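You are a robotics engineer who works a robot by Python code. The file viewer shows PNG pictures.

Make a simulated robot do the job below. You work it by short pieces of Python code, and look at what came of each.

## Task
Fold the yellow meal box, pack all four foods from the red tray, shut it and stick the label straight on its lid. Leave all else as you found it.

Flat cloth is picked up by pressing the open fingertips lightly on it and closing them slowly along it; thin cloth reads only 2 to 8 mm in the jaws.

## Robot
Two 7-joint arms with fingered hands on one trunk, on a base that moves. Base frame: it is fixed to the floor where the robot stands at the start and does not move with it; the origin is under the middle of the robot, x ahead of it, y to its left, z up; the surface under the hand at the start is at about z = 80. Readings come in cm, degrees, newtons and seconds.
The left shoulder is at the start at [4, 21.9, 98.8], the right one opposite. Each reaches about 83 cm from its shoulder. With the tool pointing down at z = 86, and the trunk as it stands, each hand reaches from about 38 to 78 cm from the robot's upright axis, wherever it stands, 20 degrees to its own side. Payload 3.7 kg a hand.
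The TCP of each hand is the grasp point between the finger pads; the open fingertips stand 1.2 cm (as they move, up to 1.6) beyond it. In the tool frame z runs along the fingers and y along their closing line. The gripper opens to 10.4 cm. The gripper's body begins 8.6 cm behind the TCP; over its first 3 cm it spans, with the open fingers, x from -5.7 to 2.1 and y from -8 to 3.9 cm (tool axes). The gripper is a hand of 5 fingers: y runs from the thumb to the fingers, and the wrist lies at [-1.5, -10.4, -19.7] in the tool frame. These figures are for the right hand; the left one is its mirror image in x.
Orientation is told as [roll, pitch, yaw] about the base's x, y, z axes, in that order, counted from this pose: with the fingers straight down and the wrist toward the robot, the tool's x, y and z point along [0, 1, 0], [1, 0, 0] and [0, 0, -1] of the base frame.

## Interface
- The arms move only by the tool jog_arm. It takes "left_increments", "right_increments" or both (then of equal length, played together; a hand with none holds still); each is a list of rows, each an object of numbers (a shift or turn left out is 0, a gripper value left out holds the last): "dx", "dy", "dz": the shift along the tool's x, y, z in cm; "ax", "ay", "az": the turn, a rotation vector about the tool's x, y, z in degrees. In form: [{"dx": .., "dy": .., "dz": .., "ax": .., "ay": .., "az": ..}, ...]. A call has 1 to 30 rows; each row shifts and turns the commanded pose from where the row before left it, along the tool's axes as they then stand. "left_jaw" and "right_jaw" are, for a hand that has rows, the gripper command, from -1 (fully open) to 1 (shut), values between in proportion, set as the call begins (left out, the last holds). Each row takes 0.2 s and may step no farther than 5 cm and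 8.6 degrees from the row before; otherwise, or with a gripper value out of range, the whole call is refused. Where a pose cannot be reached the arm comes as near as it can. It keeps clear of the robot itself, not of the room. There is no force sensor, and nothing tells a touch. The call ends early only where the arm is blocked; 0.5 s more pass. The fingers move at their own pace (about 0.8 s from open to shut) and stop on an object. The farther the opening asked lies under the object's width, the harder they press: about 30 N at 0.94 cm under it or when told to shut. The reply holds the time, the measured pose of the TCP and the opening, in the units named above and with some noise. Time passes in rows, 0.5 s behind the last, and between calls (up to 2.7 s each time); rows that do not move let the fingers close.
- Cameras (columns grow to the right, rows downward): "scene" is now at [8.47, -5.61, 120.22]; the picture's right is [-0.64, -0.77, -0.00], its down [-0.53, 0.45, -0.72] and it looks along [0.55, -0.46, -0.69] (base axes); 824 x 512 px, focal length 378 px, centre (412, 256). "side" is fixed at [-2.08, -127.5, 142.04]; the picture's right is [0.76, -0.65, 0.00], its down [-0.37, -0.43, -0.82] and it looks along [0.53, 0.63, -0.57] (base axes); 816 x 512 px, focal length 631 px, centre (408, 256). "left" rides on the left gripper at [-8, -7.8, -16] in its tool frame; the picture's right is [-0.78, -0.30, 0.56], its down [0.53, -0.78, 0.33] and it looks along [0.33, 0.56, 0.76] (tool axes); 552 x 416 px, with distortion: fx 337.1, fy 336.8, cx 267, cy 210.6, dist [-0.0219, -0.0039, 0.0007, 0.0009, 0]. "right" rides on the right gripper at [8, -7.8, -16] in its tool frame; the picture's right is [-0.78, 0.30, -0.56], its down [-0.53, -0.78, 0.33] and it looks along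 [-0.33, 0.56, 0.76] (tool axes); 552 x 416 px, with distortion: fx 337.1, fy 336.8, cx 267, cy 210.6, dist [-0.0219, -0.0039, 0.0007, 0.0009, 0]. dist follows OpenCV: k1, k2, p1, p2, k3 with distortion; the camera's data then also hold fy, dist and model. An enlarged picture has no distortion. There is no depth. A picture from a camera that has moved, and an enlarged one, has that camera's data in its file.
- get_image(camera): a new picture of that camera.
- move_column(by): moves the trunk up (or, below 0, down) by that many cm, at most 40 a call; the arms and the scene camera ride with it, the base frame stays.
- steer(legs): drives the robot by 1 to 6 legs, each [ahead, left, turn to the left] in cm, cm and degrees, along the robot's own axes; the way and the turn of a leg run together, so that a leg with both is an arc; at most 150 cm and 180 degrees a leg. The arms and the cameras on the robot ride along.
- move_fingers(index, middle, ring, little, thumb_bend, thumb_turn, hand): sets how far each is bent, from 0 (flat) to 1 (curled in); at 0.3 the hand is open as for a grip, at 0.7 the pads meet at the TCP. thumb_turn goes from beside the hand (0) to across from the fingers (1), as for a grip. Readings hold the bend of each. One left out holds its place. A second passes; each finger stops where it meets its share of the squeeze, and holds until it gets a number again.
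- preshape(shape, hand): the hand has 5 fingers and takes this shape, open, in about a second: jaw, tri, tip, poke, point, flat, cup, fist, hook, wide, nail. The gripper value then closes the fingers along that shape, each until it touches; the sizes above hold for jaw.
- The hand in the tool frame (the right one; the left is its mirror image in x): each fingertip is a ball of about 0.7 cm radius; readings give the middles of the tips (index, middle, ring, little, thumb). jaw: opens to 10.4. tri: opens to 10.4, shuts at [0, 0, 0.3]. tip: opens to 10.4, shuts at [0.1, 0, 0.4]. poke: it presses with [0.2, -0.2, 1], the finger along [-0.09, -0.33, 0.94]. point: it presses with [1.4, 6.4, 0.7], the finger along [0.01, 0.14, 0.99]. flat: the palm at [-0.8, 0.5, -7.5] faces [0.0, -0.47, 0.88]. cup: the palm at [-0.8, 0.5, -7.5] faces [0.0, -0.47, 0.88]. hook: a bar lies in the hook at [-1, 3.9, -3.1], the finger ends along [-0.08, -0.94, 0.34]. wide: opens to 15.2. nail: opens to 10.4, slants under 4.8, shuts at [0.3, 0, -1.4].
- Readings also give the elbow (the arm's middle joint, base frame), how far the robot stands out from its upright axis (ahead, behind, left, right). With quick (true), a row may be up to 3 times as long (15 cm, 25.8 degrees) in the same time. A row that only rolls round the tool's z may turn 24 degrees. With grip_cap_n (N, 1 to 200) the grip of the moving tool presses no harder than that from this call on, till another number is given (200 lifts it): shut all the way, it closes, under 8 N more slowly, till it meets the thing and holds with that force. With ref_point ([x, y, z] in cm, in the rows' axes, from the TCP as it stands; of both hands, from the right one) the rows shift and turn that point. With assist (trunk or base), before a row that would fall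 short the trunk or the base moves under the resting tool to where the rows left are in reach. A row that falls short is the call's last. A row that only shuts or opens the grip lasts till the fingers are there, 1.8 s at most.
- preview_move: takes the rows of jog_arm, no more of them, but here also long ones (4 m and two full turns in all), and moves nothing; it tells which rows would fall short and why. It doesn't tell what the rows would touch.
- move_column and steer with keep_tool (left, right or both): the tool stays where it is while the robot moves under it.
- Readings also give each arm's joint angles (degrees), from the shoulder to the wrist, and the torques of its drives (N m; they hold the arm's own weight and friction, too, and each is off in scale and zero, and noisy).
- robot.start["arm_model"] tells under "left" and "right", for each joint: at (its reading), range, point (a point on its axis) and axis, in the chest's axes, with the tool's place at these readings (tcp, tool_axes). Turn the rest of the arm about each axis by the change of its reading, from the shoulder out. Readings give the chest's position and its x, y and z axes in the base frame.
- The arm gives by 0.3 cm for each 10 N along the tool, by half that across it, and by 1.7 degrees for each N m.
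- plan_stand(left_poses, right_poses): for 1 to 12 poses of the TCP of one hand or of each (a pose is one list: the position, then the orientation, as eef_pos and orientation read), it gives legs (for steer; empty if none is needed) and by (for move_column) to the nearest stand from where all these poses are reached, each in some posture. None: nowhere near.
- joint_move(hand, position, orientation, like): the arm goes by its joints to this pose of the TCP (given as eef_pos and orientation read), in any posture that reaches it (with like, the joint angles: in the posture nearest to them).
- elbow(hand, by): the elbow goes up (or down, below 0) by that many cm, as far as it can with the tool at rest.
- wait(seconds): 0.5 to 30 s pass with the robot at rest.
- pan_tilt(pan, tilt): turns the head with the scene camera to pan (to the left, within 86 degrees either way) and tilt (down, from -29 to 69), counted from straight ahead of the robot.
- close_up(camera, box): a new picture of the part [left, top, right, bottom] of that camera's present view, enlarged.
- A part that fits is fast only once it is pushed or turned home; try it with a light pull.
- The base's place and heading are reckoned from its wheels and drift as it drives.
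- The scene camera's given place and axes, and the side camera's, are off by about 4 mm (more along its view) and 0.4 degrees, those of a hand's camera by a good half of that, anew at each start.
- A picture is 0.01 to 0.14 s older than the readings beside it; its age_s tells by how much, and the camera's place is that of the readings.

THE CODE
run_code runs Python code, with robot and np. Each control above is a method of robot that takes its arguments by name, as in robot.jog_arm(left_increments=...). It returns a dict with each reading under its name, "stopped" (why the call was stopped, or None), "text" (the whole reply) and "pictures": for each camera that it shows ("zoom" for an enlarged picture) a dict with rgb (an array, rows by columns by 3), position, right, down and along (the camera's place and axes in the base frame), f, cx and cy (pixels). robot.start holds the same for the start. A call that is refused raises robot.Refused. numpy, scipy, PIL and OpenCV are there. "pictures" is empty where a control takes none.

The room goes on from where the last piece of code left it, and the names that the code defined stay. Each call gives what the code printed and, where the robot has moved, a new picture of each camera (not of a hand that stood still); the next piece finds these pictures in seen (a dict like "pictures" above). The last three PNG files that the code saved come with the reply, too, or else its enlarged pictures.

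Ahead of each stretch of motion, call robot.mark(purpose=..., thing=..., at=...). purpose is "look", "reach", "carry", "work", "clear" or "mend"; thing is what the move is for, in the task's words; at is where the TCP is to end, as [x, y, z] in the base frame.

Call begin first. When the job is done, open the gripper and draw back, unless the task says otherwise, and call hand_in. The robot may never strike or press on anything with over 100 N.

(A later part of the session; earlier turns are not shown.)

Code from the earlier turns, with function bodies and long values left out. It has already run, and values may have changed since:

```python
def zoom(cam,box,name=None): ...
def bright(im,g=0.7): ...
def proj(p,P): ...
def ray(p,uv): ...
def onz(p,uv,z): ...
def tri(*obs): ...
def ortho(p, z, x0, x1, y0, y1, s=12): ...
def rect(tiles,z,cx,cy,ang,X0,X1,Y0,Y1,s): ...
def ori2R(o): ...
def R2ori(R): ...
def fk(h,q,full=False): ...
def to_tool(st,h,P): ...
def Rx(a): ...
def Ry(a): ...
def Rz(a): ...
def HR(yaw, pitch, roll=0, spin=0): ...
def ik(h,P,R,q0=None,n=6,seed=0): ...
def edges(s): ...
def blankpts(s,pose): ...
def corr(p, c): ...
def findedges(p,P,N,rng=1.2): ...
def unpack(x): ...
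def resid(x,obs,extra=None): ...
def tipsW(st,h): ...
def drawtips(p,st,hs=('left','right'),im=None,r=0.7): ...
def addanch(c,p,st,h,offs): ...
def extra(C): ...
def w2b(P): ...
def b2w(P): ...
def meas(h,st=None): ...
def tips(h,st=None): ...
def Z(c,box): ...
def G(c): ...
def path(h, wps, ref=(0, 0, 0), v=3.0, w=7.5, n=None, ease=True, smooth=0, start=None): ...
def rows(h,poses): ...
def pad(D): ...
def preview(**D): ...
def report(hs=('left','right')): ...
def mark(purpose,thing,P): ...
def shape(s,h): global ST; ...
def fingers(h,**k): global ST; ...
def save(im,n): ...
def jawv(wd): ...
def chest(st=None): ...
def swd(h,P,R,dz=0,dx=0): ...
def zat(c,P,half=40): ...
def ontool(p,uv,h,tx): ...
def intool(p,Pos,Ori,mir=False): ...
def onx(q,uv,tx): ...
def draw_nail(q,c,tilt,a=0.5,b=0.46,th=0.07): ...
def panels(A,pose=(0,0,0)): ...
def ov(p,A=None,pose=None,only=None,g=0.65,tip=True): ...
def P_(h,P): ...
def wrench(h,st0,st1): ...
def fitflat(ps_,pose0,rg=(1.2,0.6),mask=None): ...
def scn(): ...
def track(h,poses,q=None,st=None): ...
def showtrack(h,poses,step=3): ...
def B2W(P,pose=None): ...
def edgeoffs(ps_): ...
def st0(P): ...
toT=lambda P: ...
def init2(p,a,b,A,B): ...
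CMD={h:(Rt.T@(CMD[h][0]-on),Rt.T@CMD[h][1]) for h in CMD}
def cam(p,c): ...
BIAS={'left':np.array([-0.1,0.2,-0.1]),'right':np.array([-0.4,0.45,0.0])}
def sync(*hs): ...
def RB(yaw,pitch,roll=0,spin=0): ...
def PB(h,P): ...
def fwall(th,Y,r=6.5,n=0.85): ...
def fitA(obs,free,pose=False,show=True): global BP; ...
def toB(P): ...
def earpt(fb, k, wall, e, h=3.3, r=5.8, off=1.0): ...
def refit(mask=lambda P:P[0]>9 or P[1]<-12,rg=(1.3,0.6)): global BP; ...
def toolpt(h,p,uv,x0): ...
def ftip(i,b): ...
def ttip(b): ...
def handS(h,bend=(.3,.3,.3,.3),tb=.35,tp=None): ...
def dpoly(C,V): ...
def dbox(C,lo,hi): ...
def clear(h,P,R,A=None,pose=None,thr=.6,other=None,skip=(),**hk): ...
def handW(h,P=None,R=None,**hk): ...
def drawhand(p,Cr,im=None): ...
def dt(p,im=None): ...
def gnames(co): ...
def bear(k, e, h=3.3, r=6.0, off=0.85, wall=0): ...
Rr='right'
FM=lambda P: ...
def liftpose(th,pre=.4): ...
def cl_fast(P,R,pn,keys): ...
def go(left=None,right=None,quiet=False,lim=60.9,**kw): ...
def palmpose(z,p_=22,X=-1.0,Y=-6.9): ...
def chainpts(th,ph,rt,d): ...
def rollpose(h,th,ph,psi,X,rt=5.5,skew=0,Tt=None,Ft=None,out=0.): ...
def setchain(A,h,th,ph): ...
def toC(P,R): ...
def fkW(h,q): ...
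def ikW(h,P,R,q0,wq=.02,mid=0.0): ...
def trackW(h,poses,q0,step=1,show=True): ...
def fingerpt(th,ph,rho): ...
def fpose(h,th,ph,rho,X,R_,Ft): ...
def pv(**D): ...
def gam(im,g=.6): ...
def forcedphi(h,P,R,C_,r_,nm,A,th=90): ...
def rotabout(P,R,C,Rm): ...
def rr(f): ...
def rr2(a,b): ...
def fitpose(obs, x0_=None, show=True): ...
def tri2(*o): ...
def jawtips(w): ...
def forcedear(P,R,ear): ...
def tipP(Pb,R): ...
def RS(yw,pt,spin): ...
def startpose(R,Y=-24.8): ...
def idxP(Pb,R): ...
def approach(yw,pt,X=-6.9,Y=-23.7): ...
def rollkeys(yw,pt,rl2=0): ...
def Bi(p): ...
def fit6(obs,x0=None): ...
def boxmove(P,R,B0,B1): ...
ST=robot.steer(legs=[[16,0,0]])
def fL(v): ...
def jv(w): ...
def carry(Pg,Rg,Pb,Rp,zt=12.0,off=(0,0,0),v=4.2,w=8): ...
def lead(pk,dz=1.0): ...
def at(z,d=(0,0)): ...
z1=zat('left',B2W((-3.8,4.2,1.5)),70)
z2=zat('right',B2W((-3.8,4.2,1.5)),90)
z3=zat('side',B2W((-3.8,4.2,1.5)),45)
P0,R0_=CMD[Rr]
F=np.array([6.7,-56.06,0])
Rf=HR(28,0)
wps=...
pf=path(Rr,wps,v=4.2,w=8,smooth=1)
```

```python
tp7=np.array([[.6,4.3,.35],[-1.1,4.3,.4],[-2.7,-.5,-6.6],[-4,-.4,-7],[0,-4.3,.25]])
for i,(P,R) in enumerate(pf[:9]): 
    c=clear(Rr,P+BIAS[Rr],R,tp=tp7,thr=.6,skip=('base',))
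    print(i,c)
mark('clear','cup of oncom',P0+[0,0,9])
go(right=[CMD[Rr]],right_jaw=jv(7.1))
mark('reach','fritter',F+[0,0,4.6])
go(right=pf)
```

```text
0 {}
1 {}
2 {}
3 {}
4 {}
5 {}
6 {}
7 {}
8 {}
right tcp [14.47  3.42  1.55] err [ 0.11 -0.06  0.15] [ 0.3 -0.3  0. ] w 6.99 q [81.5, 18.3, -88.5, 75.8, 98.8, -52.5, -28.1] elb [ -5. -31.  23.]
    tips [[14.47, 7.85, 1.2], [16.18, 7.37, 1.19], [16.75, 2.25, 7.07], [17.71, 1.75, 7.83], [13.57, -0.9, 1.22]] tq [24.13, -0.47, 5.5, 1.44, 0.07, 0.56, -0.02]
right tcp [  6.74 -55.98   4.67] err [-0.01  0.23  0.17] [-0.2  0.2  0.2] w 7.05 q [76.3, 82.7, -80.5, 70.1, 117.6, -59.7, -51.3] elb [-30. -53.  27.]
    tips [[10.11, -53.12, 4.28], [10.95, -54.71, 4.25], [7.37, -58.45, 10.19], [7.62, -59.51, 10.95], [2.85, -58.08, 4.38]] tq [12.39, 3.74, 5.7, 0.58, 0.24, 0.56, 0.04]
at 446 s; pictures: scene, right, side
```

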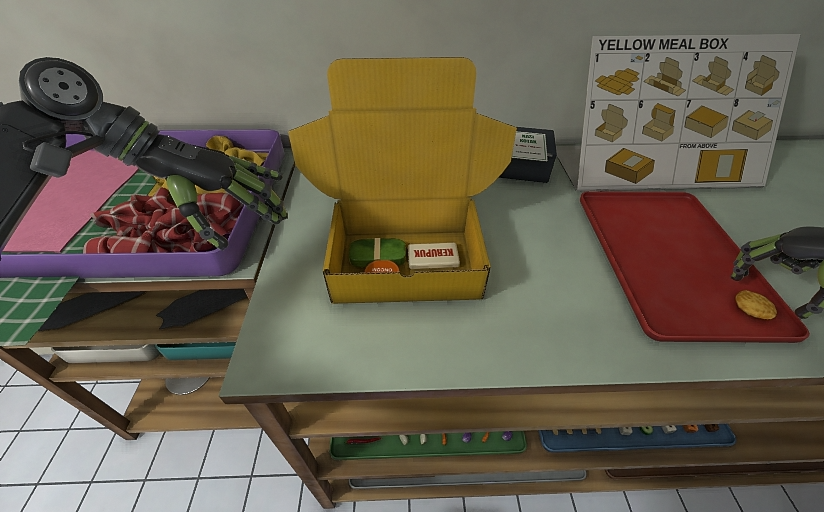

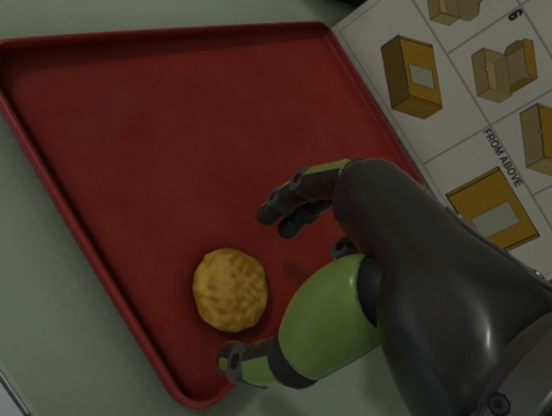

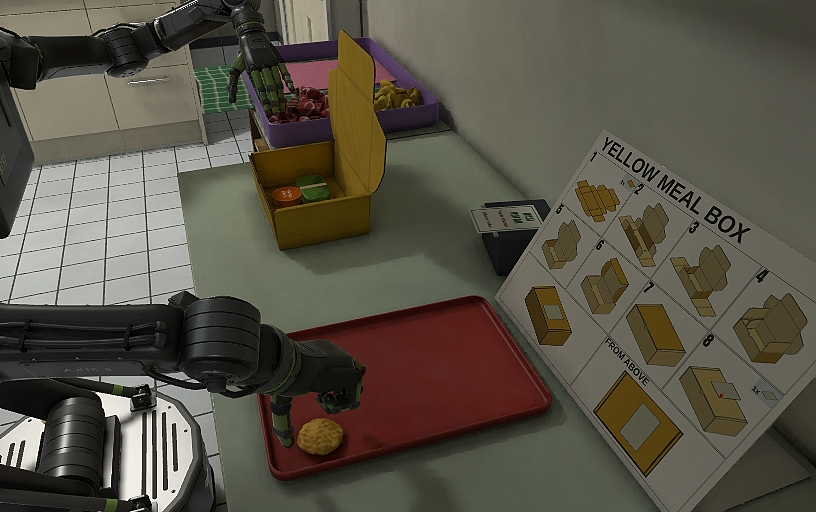

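```python
pr=G('right'); zr=Z('right',[150,215,310,375-40]); 
im=zr['rgb'].astype(float)
import cv2
from scipy import ndimage as ndi
m=(im[...,1]>0.55*im[...,0])&(im[...,0]>im[...,1]*1.12)&(im[...,2]<0.45*im[...,1])&(im[...,1]>22)
m=ndi.binary_opening(m,iterations=2); lab,n=ndi.label(m); k=np.argmax(ndi.sum(m,lab,range(1,n+1)))+1; m=ndi.binary_fill_holes(lab==k)
cs,_=cv2.findContours(m.astype(np.uint8),cv2.RETR_EXTERNAL,cv2.CHAIN_APPROX_NONE); c=cs[0][:,0]
pts=np.array([onz(zr,uv,1.05) for uv in c[::4]])
(cx,cy),(a,b),an=cv2.fitEllipse(pts[:,:2].astype(np.float32)); print(cx,cy,a,b,an)
o=gam(zr['rgb']).copy(); cv2.drawContours(o,cs,-1,(0,255,0),1)
T=tips(Rr); print(T)
for t in T:
    u=proj(zr,t); cv2.circle(o,(int(u[0]),int(u[1])),4,(255,0,0),1)
save(o,'a.png')
zs=zat('side',(6.7,-56,1.5),50); save(gam(zs['rgb']),'b.png')
```

```text
6.824072360992432 -56.084190368652344 5.4748616218566895 5.620038986206055 67.98582458496094
[[ 10.11 -53.12   4.28]
 [ 10.95 -54.71   4.25]
 [  7.37 -58.45  10.19]
 [  7.62 -59.51  10.95]
 [  2.85 -58.08   4.38]]
at 446 s; pictures: a.png, b.png
```

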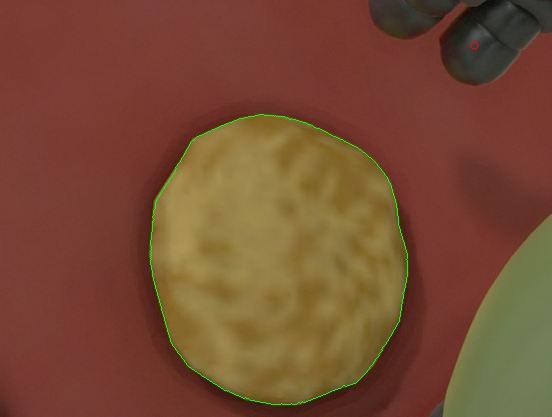

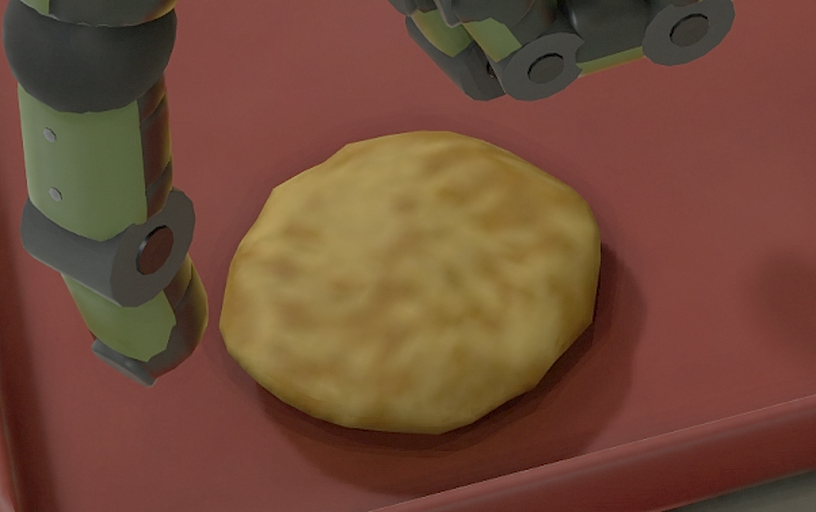

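```python
Pm=meas(Rr)[0]; BIAS[Rr]=np.array([-0.03,0.2,0.15])
Pg=np.array([6.86,-56.06,1.56])
mark('reach','fritter',Pg)
go(right=path(Rr,[(P_(Rr,Pg),Rf)],n=3))
go(right=[CMD[Rr]]*4,right_jaw=1,grip_cap_n=10)
zr=Z('right',[170,215,350,350]); save(gam(zr['rgb']),'a.png')
zs=zat('side',(6.7,-56,1.5),50); save(gam(zs['rgb']),'b.png')
```

```text
right tcp [  7.03 -56.1    1.52] err [0.14 0.16 0.11] [-0.  -0.4  0. ] w 6.99 q [72.0, 81.4, -81.2, 68.0, 121.0, -55.5, -55.2] elb [-29. -53.  26.]
    tips [[10.41, -53.25, 1.17], [11.15, -54.92, 1.28], [7.6, -58.6, 7.04], [7.83, -59.66, 7.8], [3.14, -58.2, 1.19]] tq [9.54, 3.22, 4.03, 0.03, -0.05, 0.16, -0.04]
right tcp [  7.03 -56.07   1.57] err [0.14 0.19 0.16] [ 0.1 -0.3  0.2] w 4.9 q [72.1, 81.4, -81.2, 68.0, 121.1, -55.7, -55.1] elb [-29. -53.  26.]
    tips [[9.35, -53.85, 1.2], [10.06, -55.48, 1.21], [7.62, -58.58, 7.08], [7.86, -59.65, 7.84], [3.85, -57.74, 1.21]] tq [9.04, 4.41, 3.89, 0.49, -0.01, 0.24, -0.06]
at 449 s; pictures: scene, right, side, a.png, b.png
```

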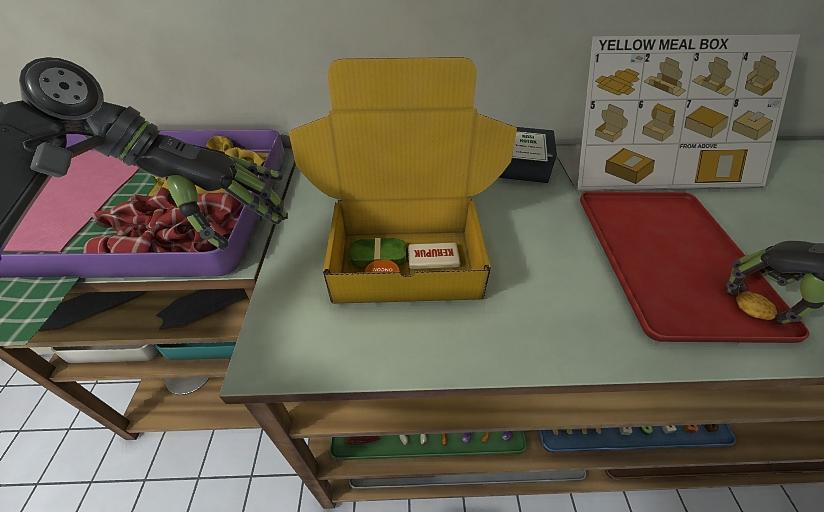

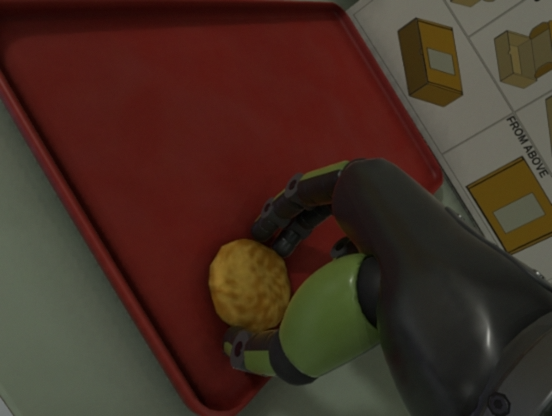

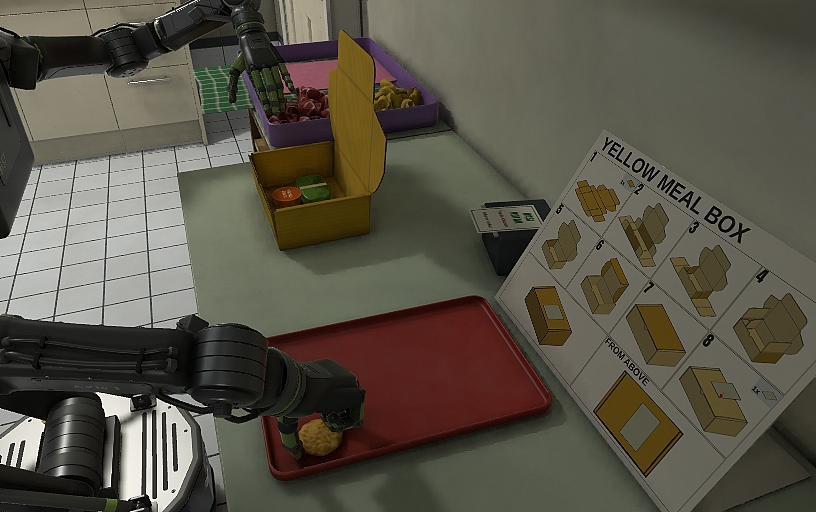

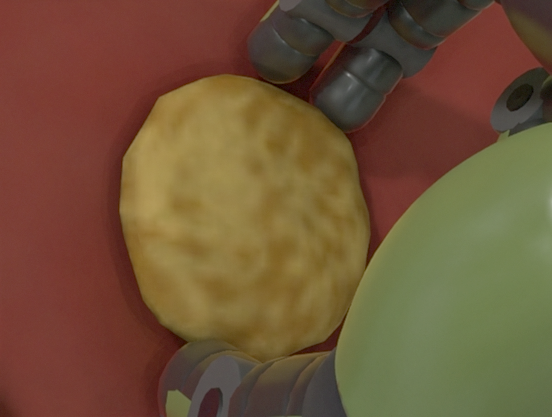

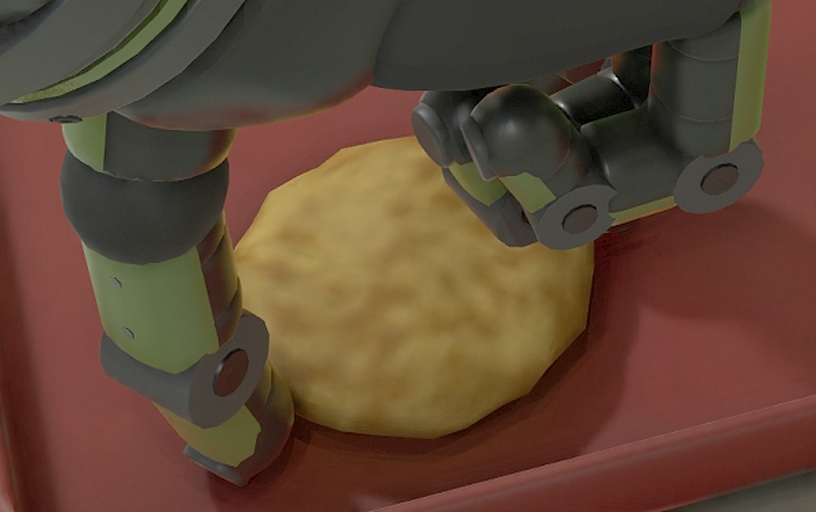

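```python
Pe=B2W((-4.15,-4.3,1.6))
mark('carry','fritter',Pe)
P0,R0_=CMD[Rr]
go(right=path(Rr,[(P0+[0.1,0.4,3.2],R0_)],n=4))
zr=Z('right',[170,215,350,350]); save(gam(zr['rgb']),'a.png')
zs=zat('side',(6.7,-56,4),50); save(gam(zs['rgb']),'b.png')
```

```text
right tcp [  6.9  -55.91   4.78] err [-0.09 -0.05  0.17] [ 0.  -0.1  0. ] w 2.13 q [75.3, 82.4, -78.9, 70.0, 117.2, -60.0, -50.8] elb [-29. -53.  27.]
    tips [[8.1, -54.29, 4.3], [9.0, -55.91, 4.37], [7.47, -58.52, 10.32], [7.91, -59.5, 10.89], [5.13, -56.74, 4.47]] tq [12.8, 3.73, 5.62, 0.42, 0.33, 0.47, -0.01]
at 451 s; pictures: scene, right, side, a.png, b.png
```

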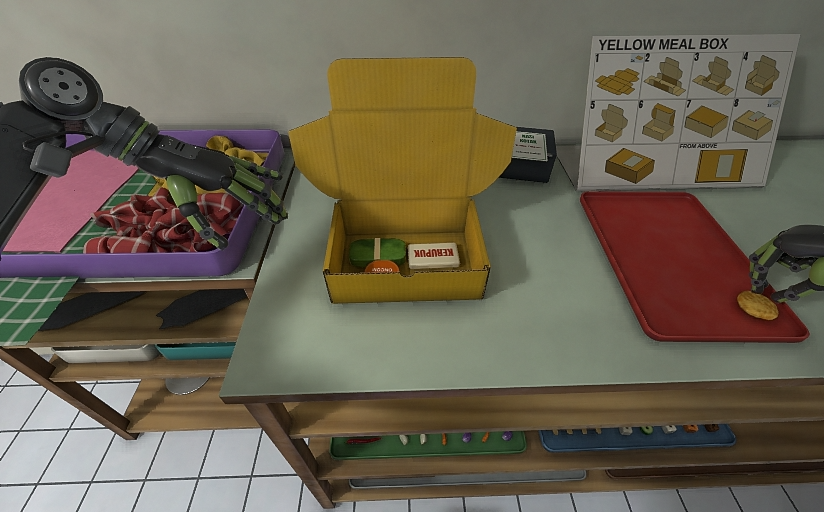

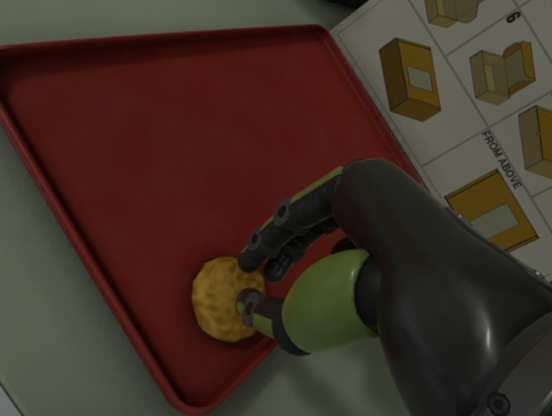

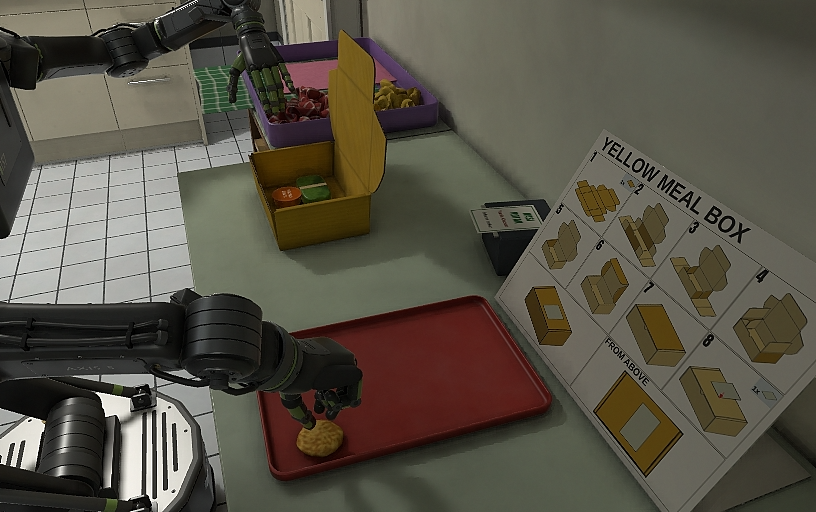

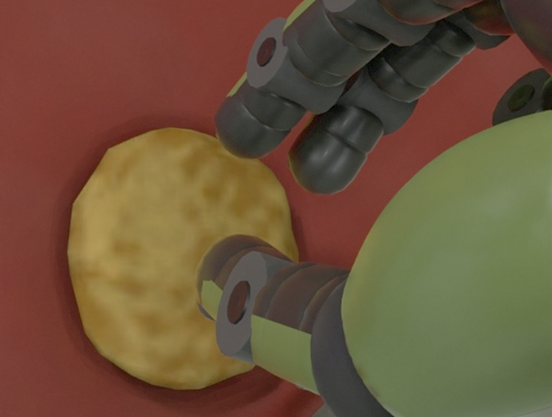

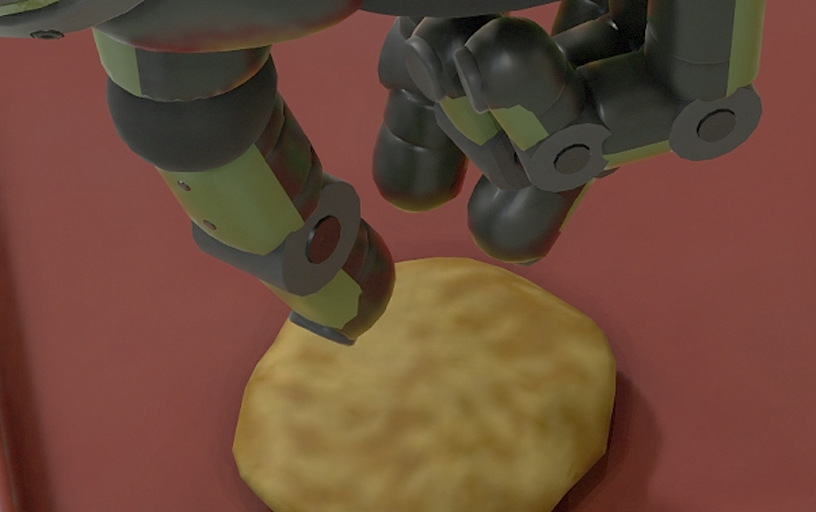

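```python
r=robot.get_image(camera='right'); print({k:v for k,v in r.items() if k not in('pictures','text') and 'left' not in k})
zs=zat('side',(6.7,-56.3,1.0),34); zc=zat('scene',(6.7,-56.3,1.0),34)
save(gam(zs['rgb']),'a.png'); save(gam(zc['rgb']),'b.png')
print(zs['position'],zc['position'], b2w(zs['position']),b2w(zc['position']))
```

```text
{'stopped': None, 'taken': ''}
[  -0.85 -106.99   61.88] [-27.89  -0.19  49.44] [ -6.11 -87.37 -18.14] [-68.06   3.73 -30.58]
at 451 s; pictures: a.png, b.png
```

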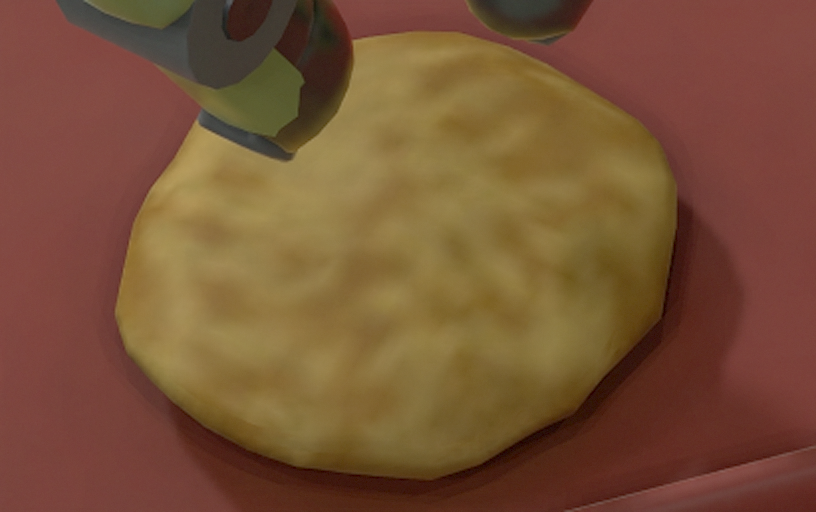

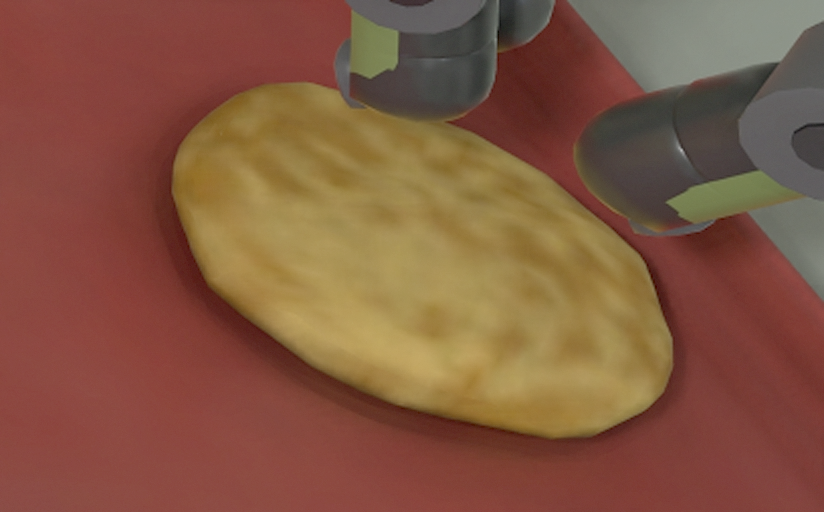

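```python
from scipy.optimize import least_squares
def fritmask(z):
    im=z['rgb'].astype(float)
    m=(im[...,1]>0.55*im[...,0])&(im[...,0]>im[...,1]*1.12)&(im[...,2]<0.45*im[...,1])&(im[...,1]>22)
    m=ndi.binary_opening(m,iterations=2); lab,n=ndi.label(m); k=np.argmax(ndi.sum(m,lab,range(1,n+1)))+1; m=ndi.binary_fill_holes(lab==k)
    red=(im[...,0]>2.2*im[...,1]); red=ndi.binary_dilation(ndi.binary_opening(red,iterations=2),iterations=4)
    cs,_=cv2.findContours(m.astype(np.uint8),cv2.RETR_EXTERNAL,cv2.CHAIN_APPROX_NONE); c=cs[0][:,0]
    return c[red[c[:,1],c[:,0]]]
def fritfit(z,h):
    c=fritmask(z); pts=np.array([onz(z,uv,h) for uv in c[::3]])[:,:2]
    s=least_squares(lambda x:np.linalg.norm(pts-x[:2],axis=1)-x[2],[*pts.mean(0),2.7]); return s.x,len(pts),np.std(s.fun)
zr=Z('right',[150,225,330,360])
for h in (.7,.9,1.1):
    print(h,fritfit(zr,h),fritfit(zs,h),fritfit(zc,h))
o=gam(zr['rgb']).copy()
for u in fritmask(zr): o[u[1],u[0]]=(0,255,0)
save(o,'a.png')
```

```text
0.7 (array([  6.99, -56.35,   2.82]), 180, np.float64(0.050430076802719014)) (array([  6.68, -55.95,   2.77]), 298, np.float64(0.06204347078325971)) (array([  6.92, -56.63,   2.86]), 321, np.float64(0.08339311980925301))
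0.9 (array([  6.89, -56.31,   2.8 ]), 180, np.float64(0.04993901808035652)) (array([  6.65, -56.12,   2.76]), 298, np.float64(0.06184065124698677)) (array([  6.78, -56.4 ,   2.84]), 321, np.float64(0.08305095749342999))
1.1 (array([  6.78, -56.27,   2.77]), 180, np.float64(0.04944795935799423)) (array([  6.63, -56.29,   2.75]), 298, np.float64(0.061637831710713506)) (array([  6.64, -56.17,   2.83]), 321, np.float64(0.08270879517760645))
at 451 s; pictures: a.png
```

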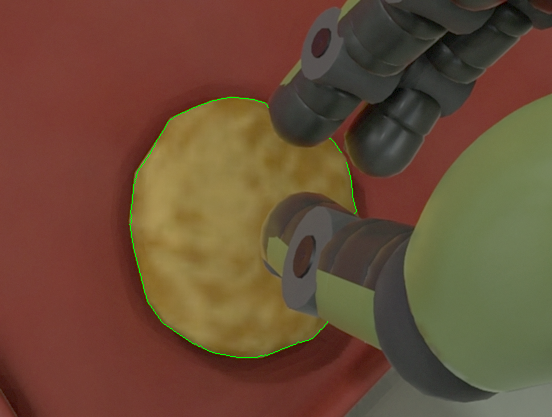

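```python
Pg=np.array([6.76,-56.18,1.25]); cm=Pg-np.array([0.1,0.15,0.11])
mark('mend','fritter',Pg)
P0,R0_=CMD[Rr]
ps=[(P0+(cm-P0)*t,Rf) for t in (0.03,0.1,0.3,0.6,0.85,1.0)]
go(right=ps,right_jaw=jv(7.1),grip_cap_n=5)
zr=Z('right',[170,215,350,350]); save(gam(zr['rgb']),'a.png')
zs=zat('side',(6.7,-56,1.5),50); save(gam(zs['rgb']),'b.png')
```

```text
right tcp [  6.65 -56.37   1.67] err [-0.01 -0.04  0.53] [ 0.1 -0.4  0. ] w 6.91 q [70.5, 81.8, -79.8, 68.1, 121.4, -55.7, -55.7] elb [-29. -53.  26.]
    tips [[9.94, -53.6, 1.34], [10.79, -55.19, 1.29], [7.19, -58.98, 7.21], [7.63, -59.97, 7.78], [2.81, -58.49, 1.34]] tq [9.16, 3.47, 3.35, 0.05, -0.42, 0.12, -0.02]
at 452 s; pictures: scene, right, side, a.png, b.png
```

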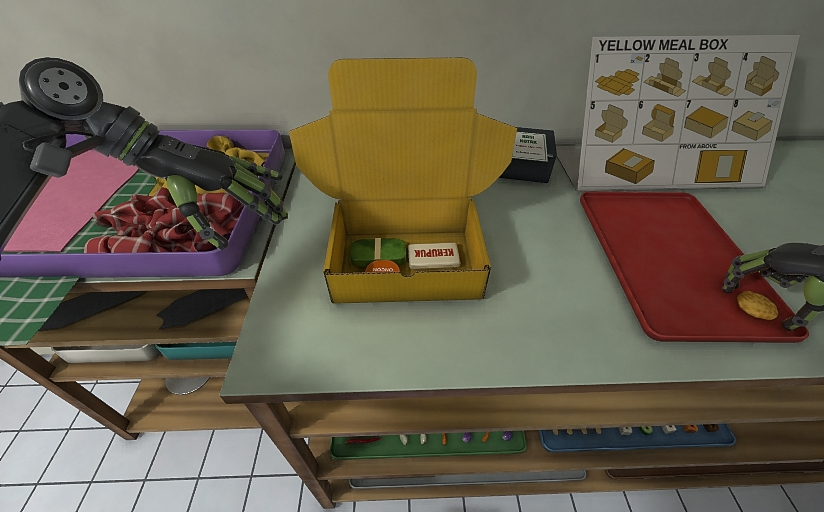

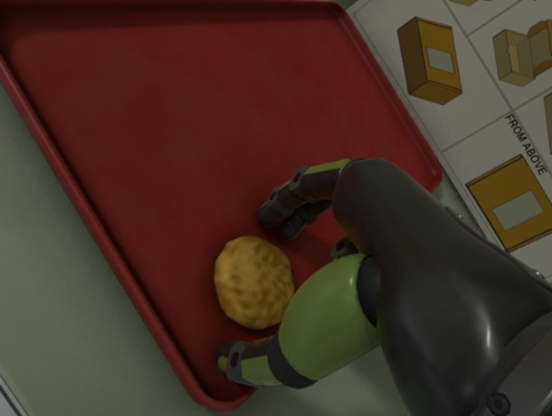

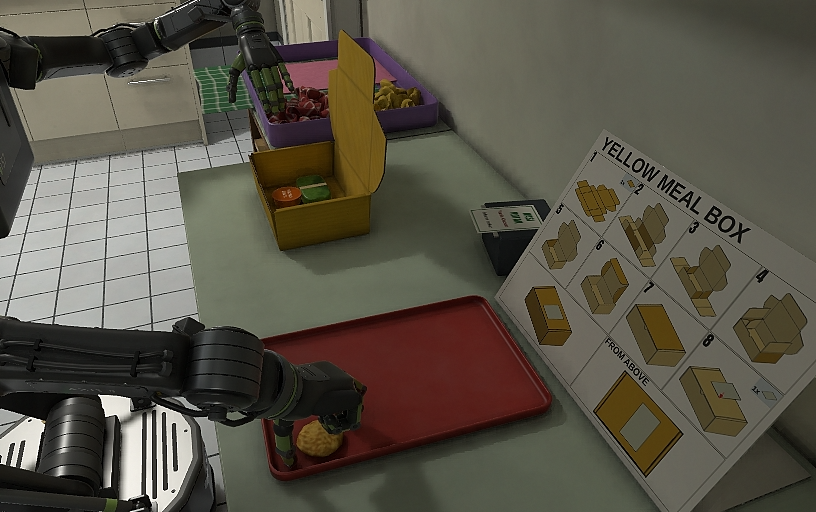

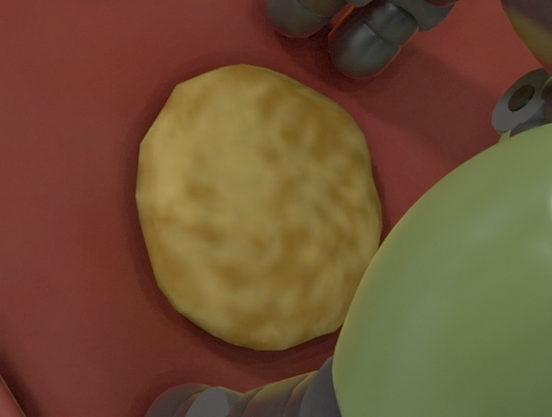

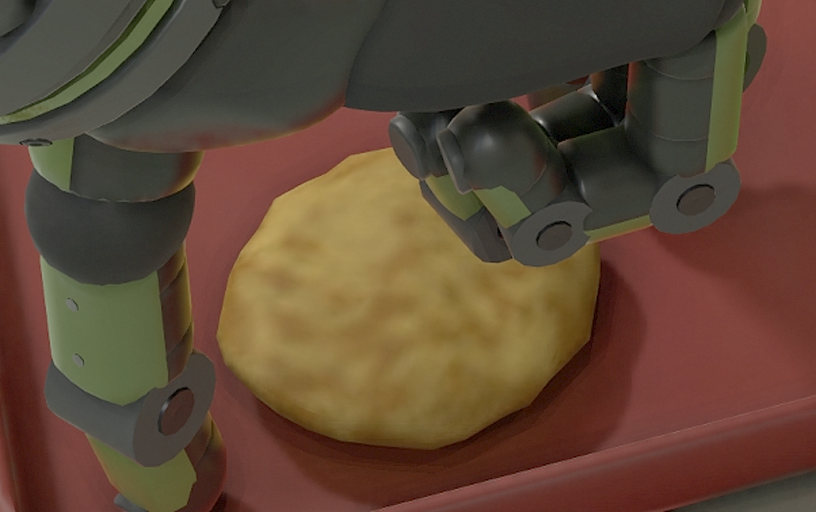

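```python
P0,R0_=CMD[Rr]
go(right=[(P0+[0.04,0.05,0.03],R0_)]*6,right_jaw=1,grip_cap_n=5)
print(ST['right_bend'])
zr=Z('right',[170,215,350,350]); save(gam(zr['rgb']),'a.png')
zs=zat('side',(6.7,-56.5,1.5),50); save(gam(zs['rgb']),'b.png')
zc=zat('scene',(6.7,-56.5,1.5),45); save(gam(zc['rgb']),'c.png')
```

```text
right tcp [  6.64 -56.32   1.72] err [-0.06 -0.04  0.55] [ 0.1 -0.3 -0.1] w 4.75 q [70.7, 81.8, -79.7, 68.2, 120.9, -56.0, -55.2] elb [-29. -53.  26.]
    tips [[8.91, -54.18, 1.31], [9.67, -55.69, 1.36], [7.14, -58.89, 7.48], [7.63, -59.94, 8.25], [3.66, -57.86, 1.47]] tq [9.2, 3.46, 3.44, 0.13, -0.32, 0.16, -0.04]
[0.53, 0.52, 0.97, 0.98, 0.5, 1.0]
at 454 s; pictures: scene, right, side, a.png, b.png, c.png
```

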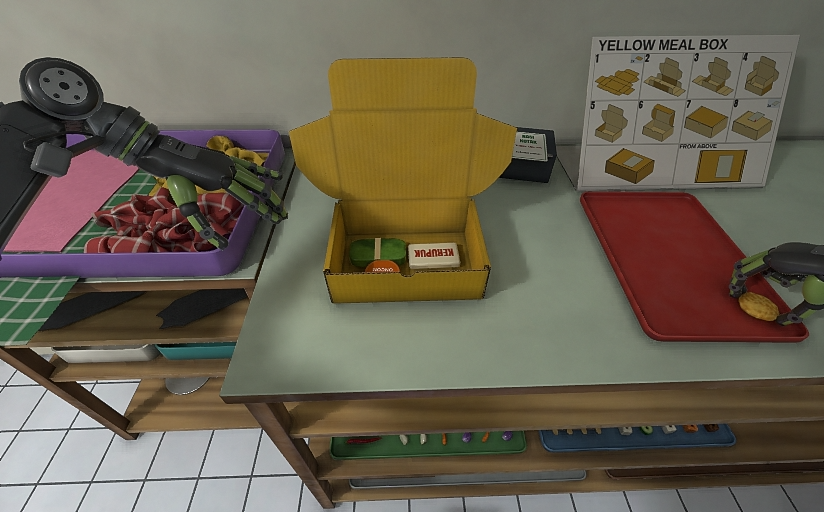

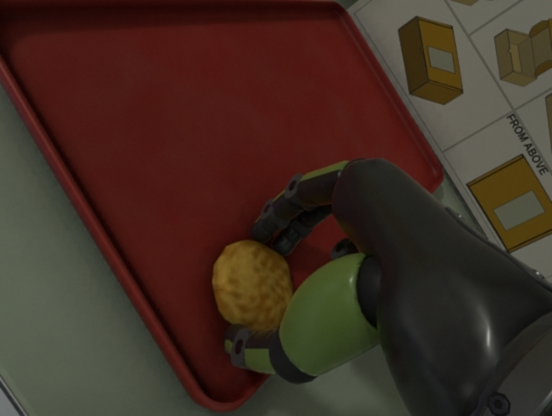

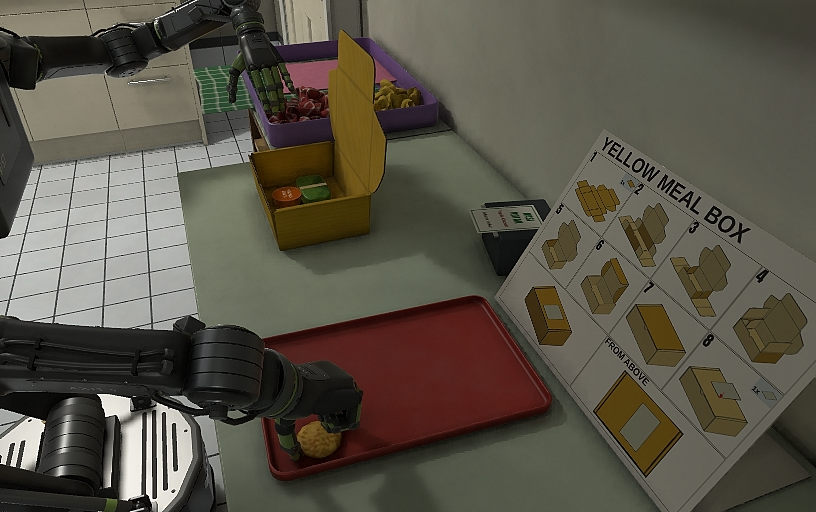

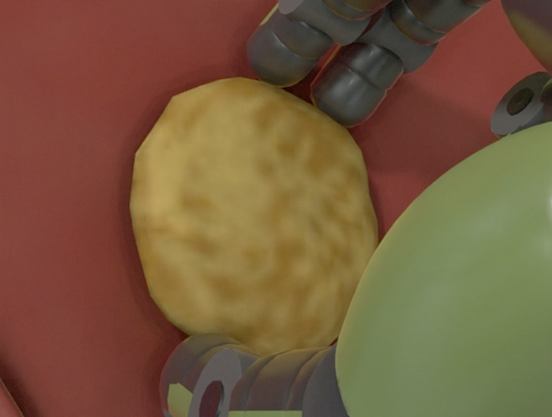

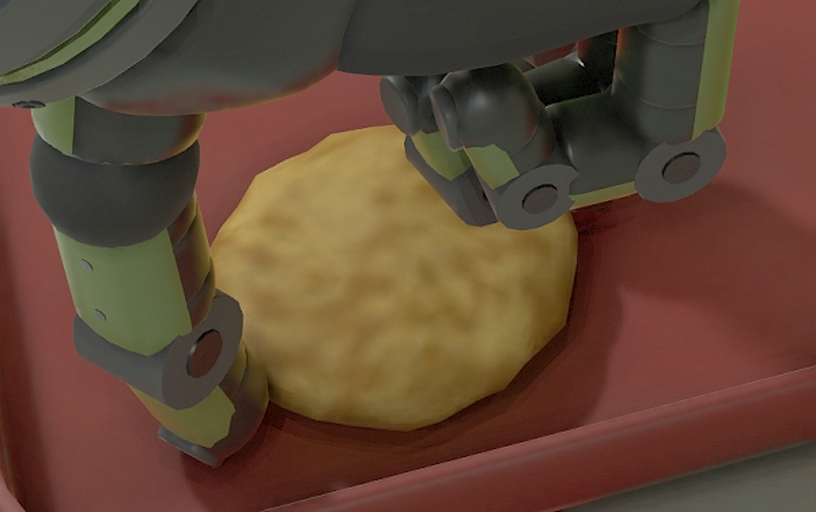

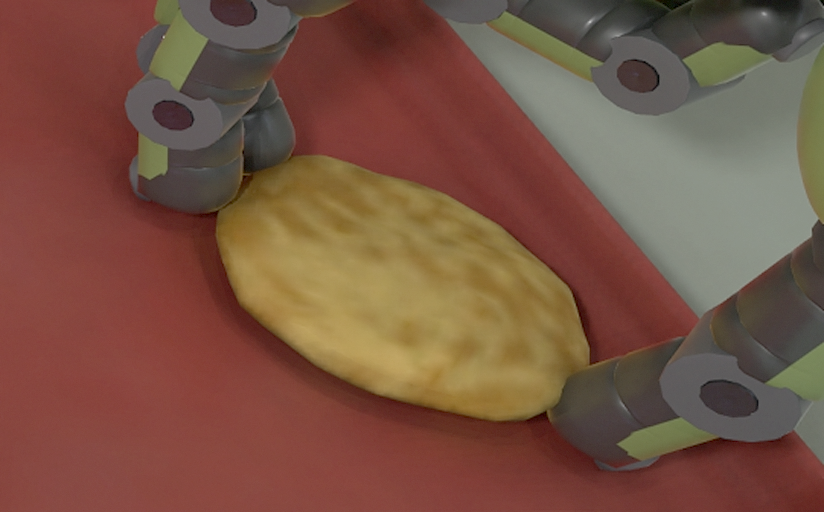

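```python
T=tips(Rr)
for h in (.9,1.1):
    x,n,s=fritfit(zr,h); print(h,x,[round(float(np.linalg.norm(T[i,:2]-x[:2])-x[2]),2) for i in (0,1,4)])
    c=fritmask(zr); pts=np.array([onz(zr,uv,h) for uv in c])[:,:2]
    print([round(float(np.linalg.norm(pts-T[i,:2],axis=1).min()),2) for i in (0,1,4)])
ims=[]
for z,nm in ((zr,'a'),(zs,'b'),(zc,'c')):
    o=gam(z['rgb']).copy()
    for i in (0,1,4):
        u=proj(z,T[i]); r=z['f']*.7/np.linalg.norm(T[i]-z['position']); cv2.circle(o,(int(u[0]),int(u[1])),int(r),(0,255,255),1)
    save(o,nm+'.png')
```

```text
0.9 [  6.44 -56.4    2.79] [0.53, 0.52, 0.35]
[0.65, 0.59, 0.73]
1.1 [  6.31 -56.36   2.76] [0.63, 0.67, 0.29]
[0.74, 0.67, 0.76]
at 454 s; pictures: a.png, b.png, c.png
```

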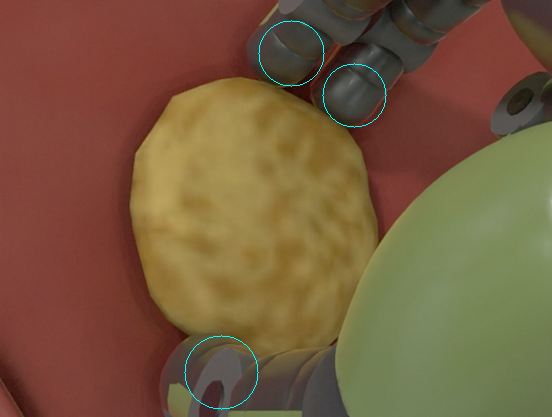

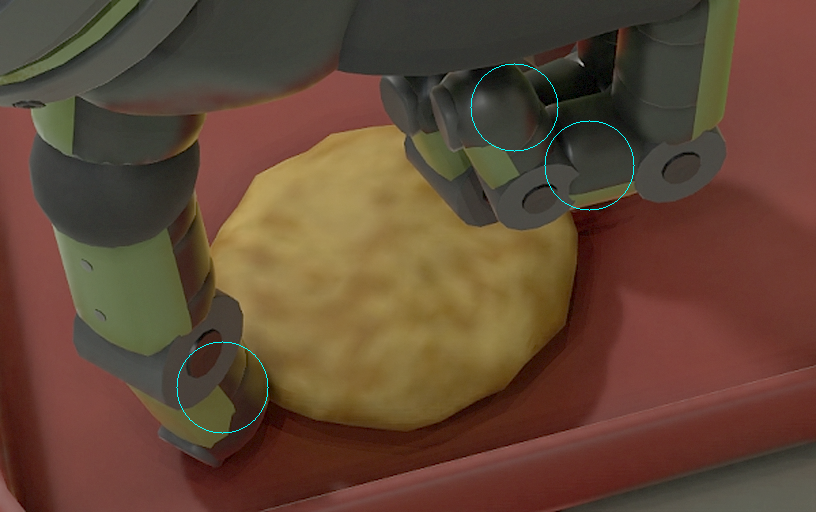

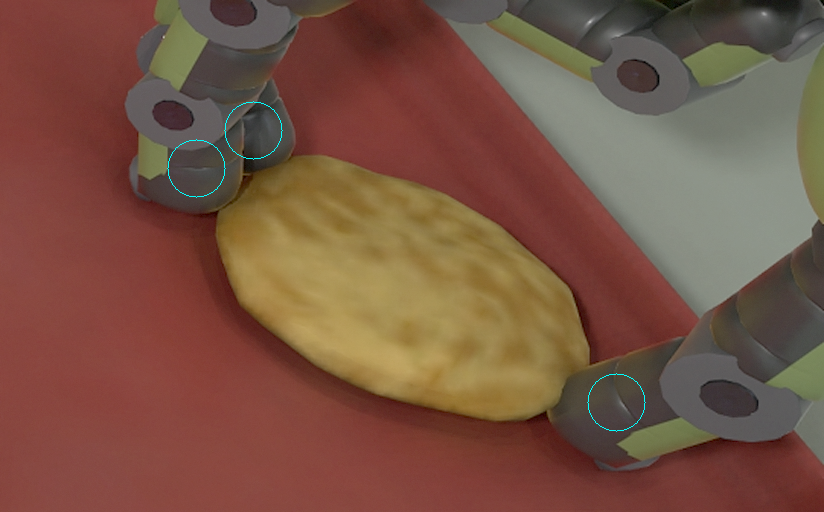

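```python
ST=robot.wait(seconds=0.6); report([Rr]); print(ST['right_bend'],ST['right_fingertips'])
zr2=Z('right',[170,215,350,350]); zs2=zat('side',(6.7,-56.5,1.5),50); zc2=zat('scene',(6.7,-56.5,1.5),45)
for a,b in ((zr,zr2),(zs,zs2),(zc,zc2)): print(fritfit(a,1.05)[0],fritfit(b,1.05)[0])
save(gam(zr2['rgb']),'a.png'); save(gam(zs2['rgb']),'b.png'); save(gam(zc2['rgb']),'c.png')
```

```text
right tcp [  6.64 -56.33   1.7 ] err [-0.06 -0.05  0.53] [-0.  -0.1  0. ] w 4.58 q [70.8, 81.7, -79.7, 68.2, 120.6, -56.1, -55.0] elb [-30. -53.  26.]
    tips [[8.71, -54.2, 1.21], [9.6, -55.8, 1.49], [7.15, -58.8, 7.87], [7.65, -59.85, 8.5], [3.7, -57.83, 1.39]] tq [8.09, 4.03, 3.66, 0.29, -0.08, 0.36, -0.18]
[0.54, 0.54, 1.0, 1.0, 0.52, 1.0] [[0.91, 2.83, 0.49], [-0.92, 2.87, 0.22], [-2.43, -0.69, -6.17], [-3.59, -0.74, -6.8], [0.06, -3.3, 0.3]]
[  6.34 -56.37   2.77] [  6.4  -56.37   2.71]
[  6.39 -56.31   2.76] [  6.34 -56.33   2.72]
[  6.45 -56.29   2.82] [  6.4  -56.33   2.79]
at 455 s; pictures: scene, side, a.png, b.png, c.png
```

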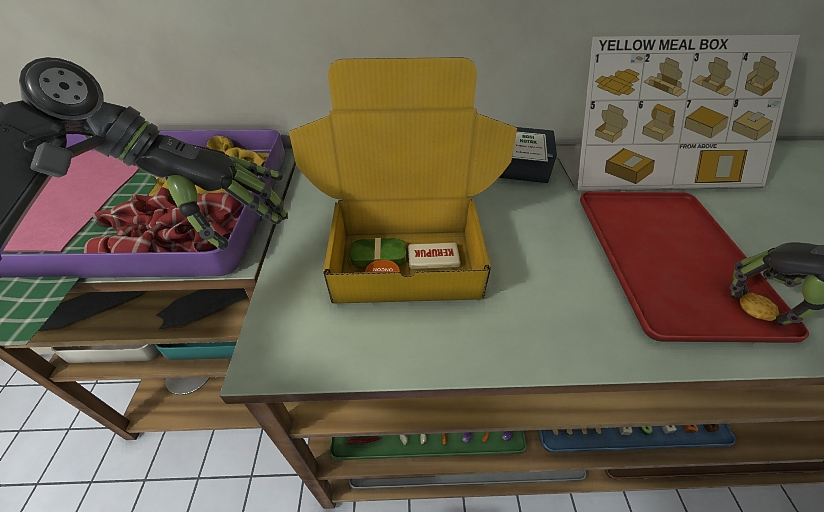

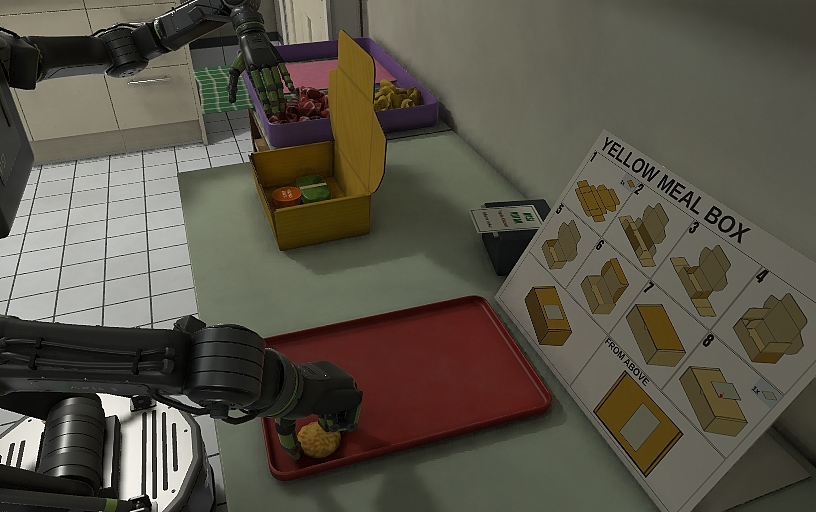

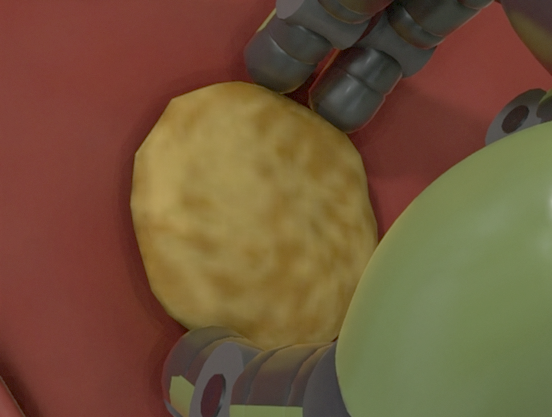

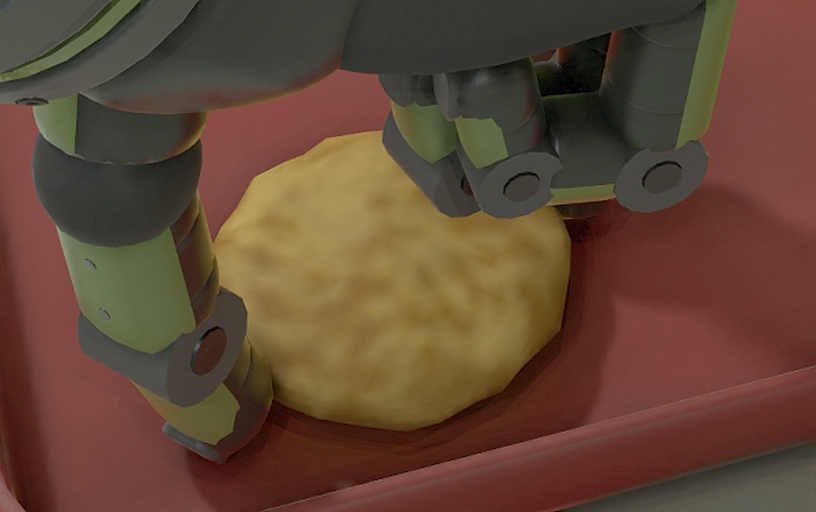

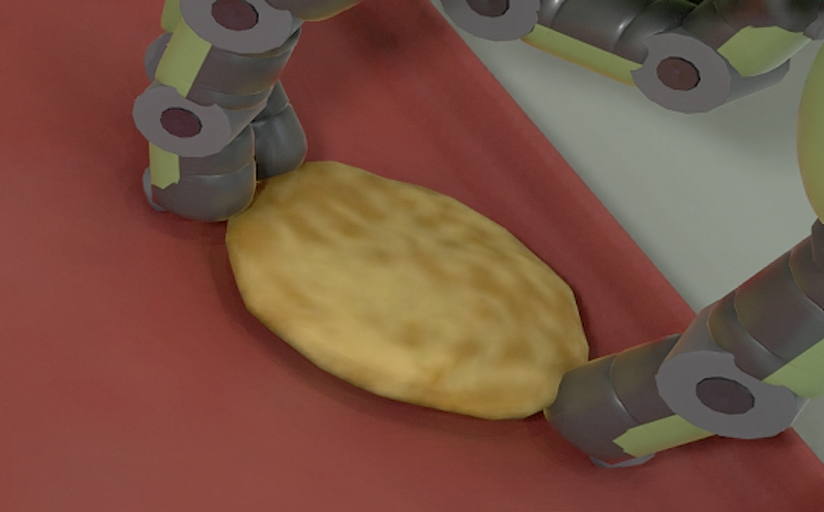

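```python
def rect(z,c,h,s=40,half=3.2):
    g=np.linspace(-half,half,int(2*half*s)); XX,YY=np.meshgrid(g,g)
    P=np.stack([c[0]+XX,c[1]+YY,h+0*XX],-1).reshape(-1,3)
    d=P-z['position']; u=z['cx']+z['f']*(d@z['right'])/(d@z['along']); v=z['cy']+z['f']*(d@z['down'])/(d@z['along'])
    return cv2.remap(z['rgb'],u.reshape(XX.shape).astype(np.float32),v.reshape(XX.shape).astype(np.float32),cv2.INTER_LINEAR),g
c0=np.array([6.37,-56.35]); out=[];AF=[]
for a,b in ((zr,zr2),(zs,zs2),(zc,zc2)):
    A_,g=rect(a,c0,1.45); B_,_=rect(b,c0,1.45)
    XX,YY=np.meshgrid(g,g)
    def yel(I): I=I.astype(float); return (I[...,1]>0.55*I[...,0])&(I[...,0]>I[...,1]*1.12)&(I[...,2]<0.45*I[...,1])&(I[...,1]>22)
    m=ndi.binary_erosion(yel(A_)&yel(B_),iterations=14)
    f=lambda I:(ndi.gaussian_filter(I[...,1].astype(np.float32),1.5)-ndi.gaussian_filter(I[...,1].astype(np.float32),6))
    fa,fb=f(A_),f(B_); ys,xs=np.where(m); ys=ys[::3]; xs=xs[::3]; X=g[xs]; Y=g[ys]
    def res(p):
        dx=p[0]+p[1]*X+p[2]*Y; dy=p[3]+p[4]*X+p[5]*Y
        return ndi.map_coordinates(fb,[ys+dy*40,xs+dx*40],order=1)-fa[ys,xs]
    s=least_squares(res,np.zeros(6),x_scale=.05,diff_step=None,method='trf'); AF.append(s.x)
    v=a['position']-np.r_[c0,1.45]; print(np.round(s.x,3),np.std(s.fun).round(2),np.std(fa[ys,xs]).round(2),'par',np.round(-v[:2]/v[2],2))
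    out.append(np.vstack([gam(A_)[::-1],gam(B_)[::-1]]))
save(np.hstack(out),'a.png')
```

```text
[ 0.06 -0.03 -0.01 -0.02 -0.02 -0.01] 0.51 3.52 par [ 0.64 -0.24]
[-0.04 -0.03 -0.02 -0.03 -0.02 -0.01] 0.49 3.34 par [0.12 0.84]
[-0.05 -0.03 -0.02 -0.04 -0.02 -0.01] 0.55 3.66 par [ 0.72 -1.17]
at 455 s; pictures: a.png
```

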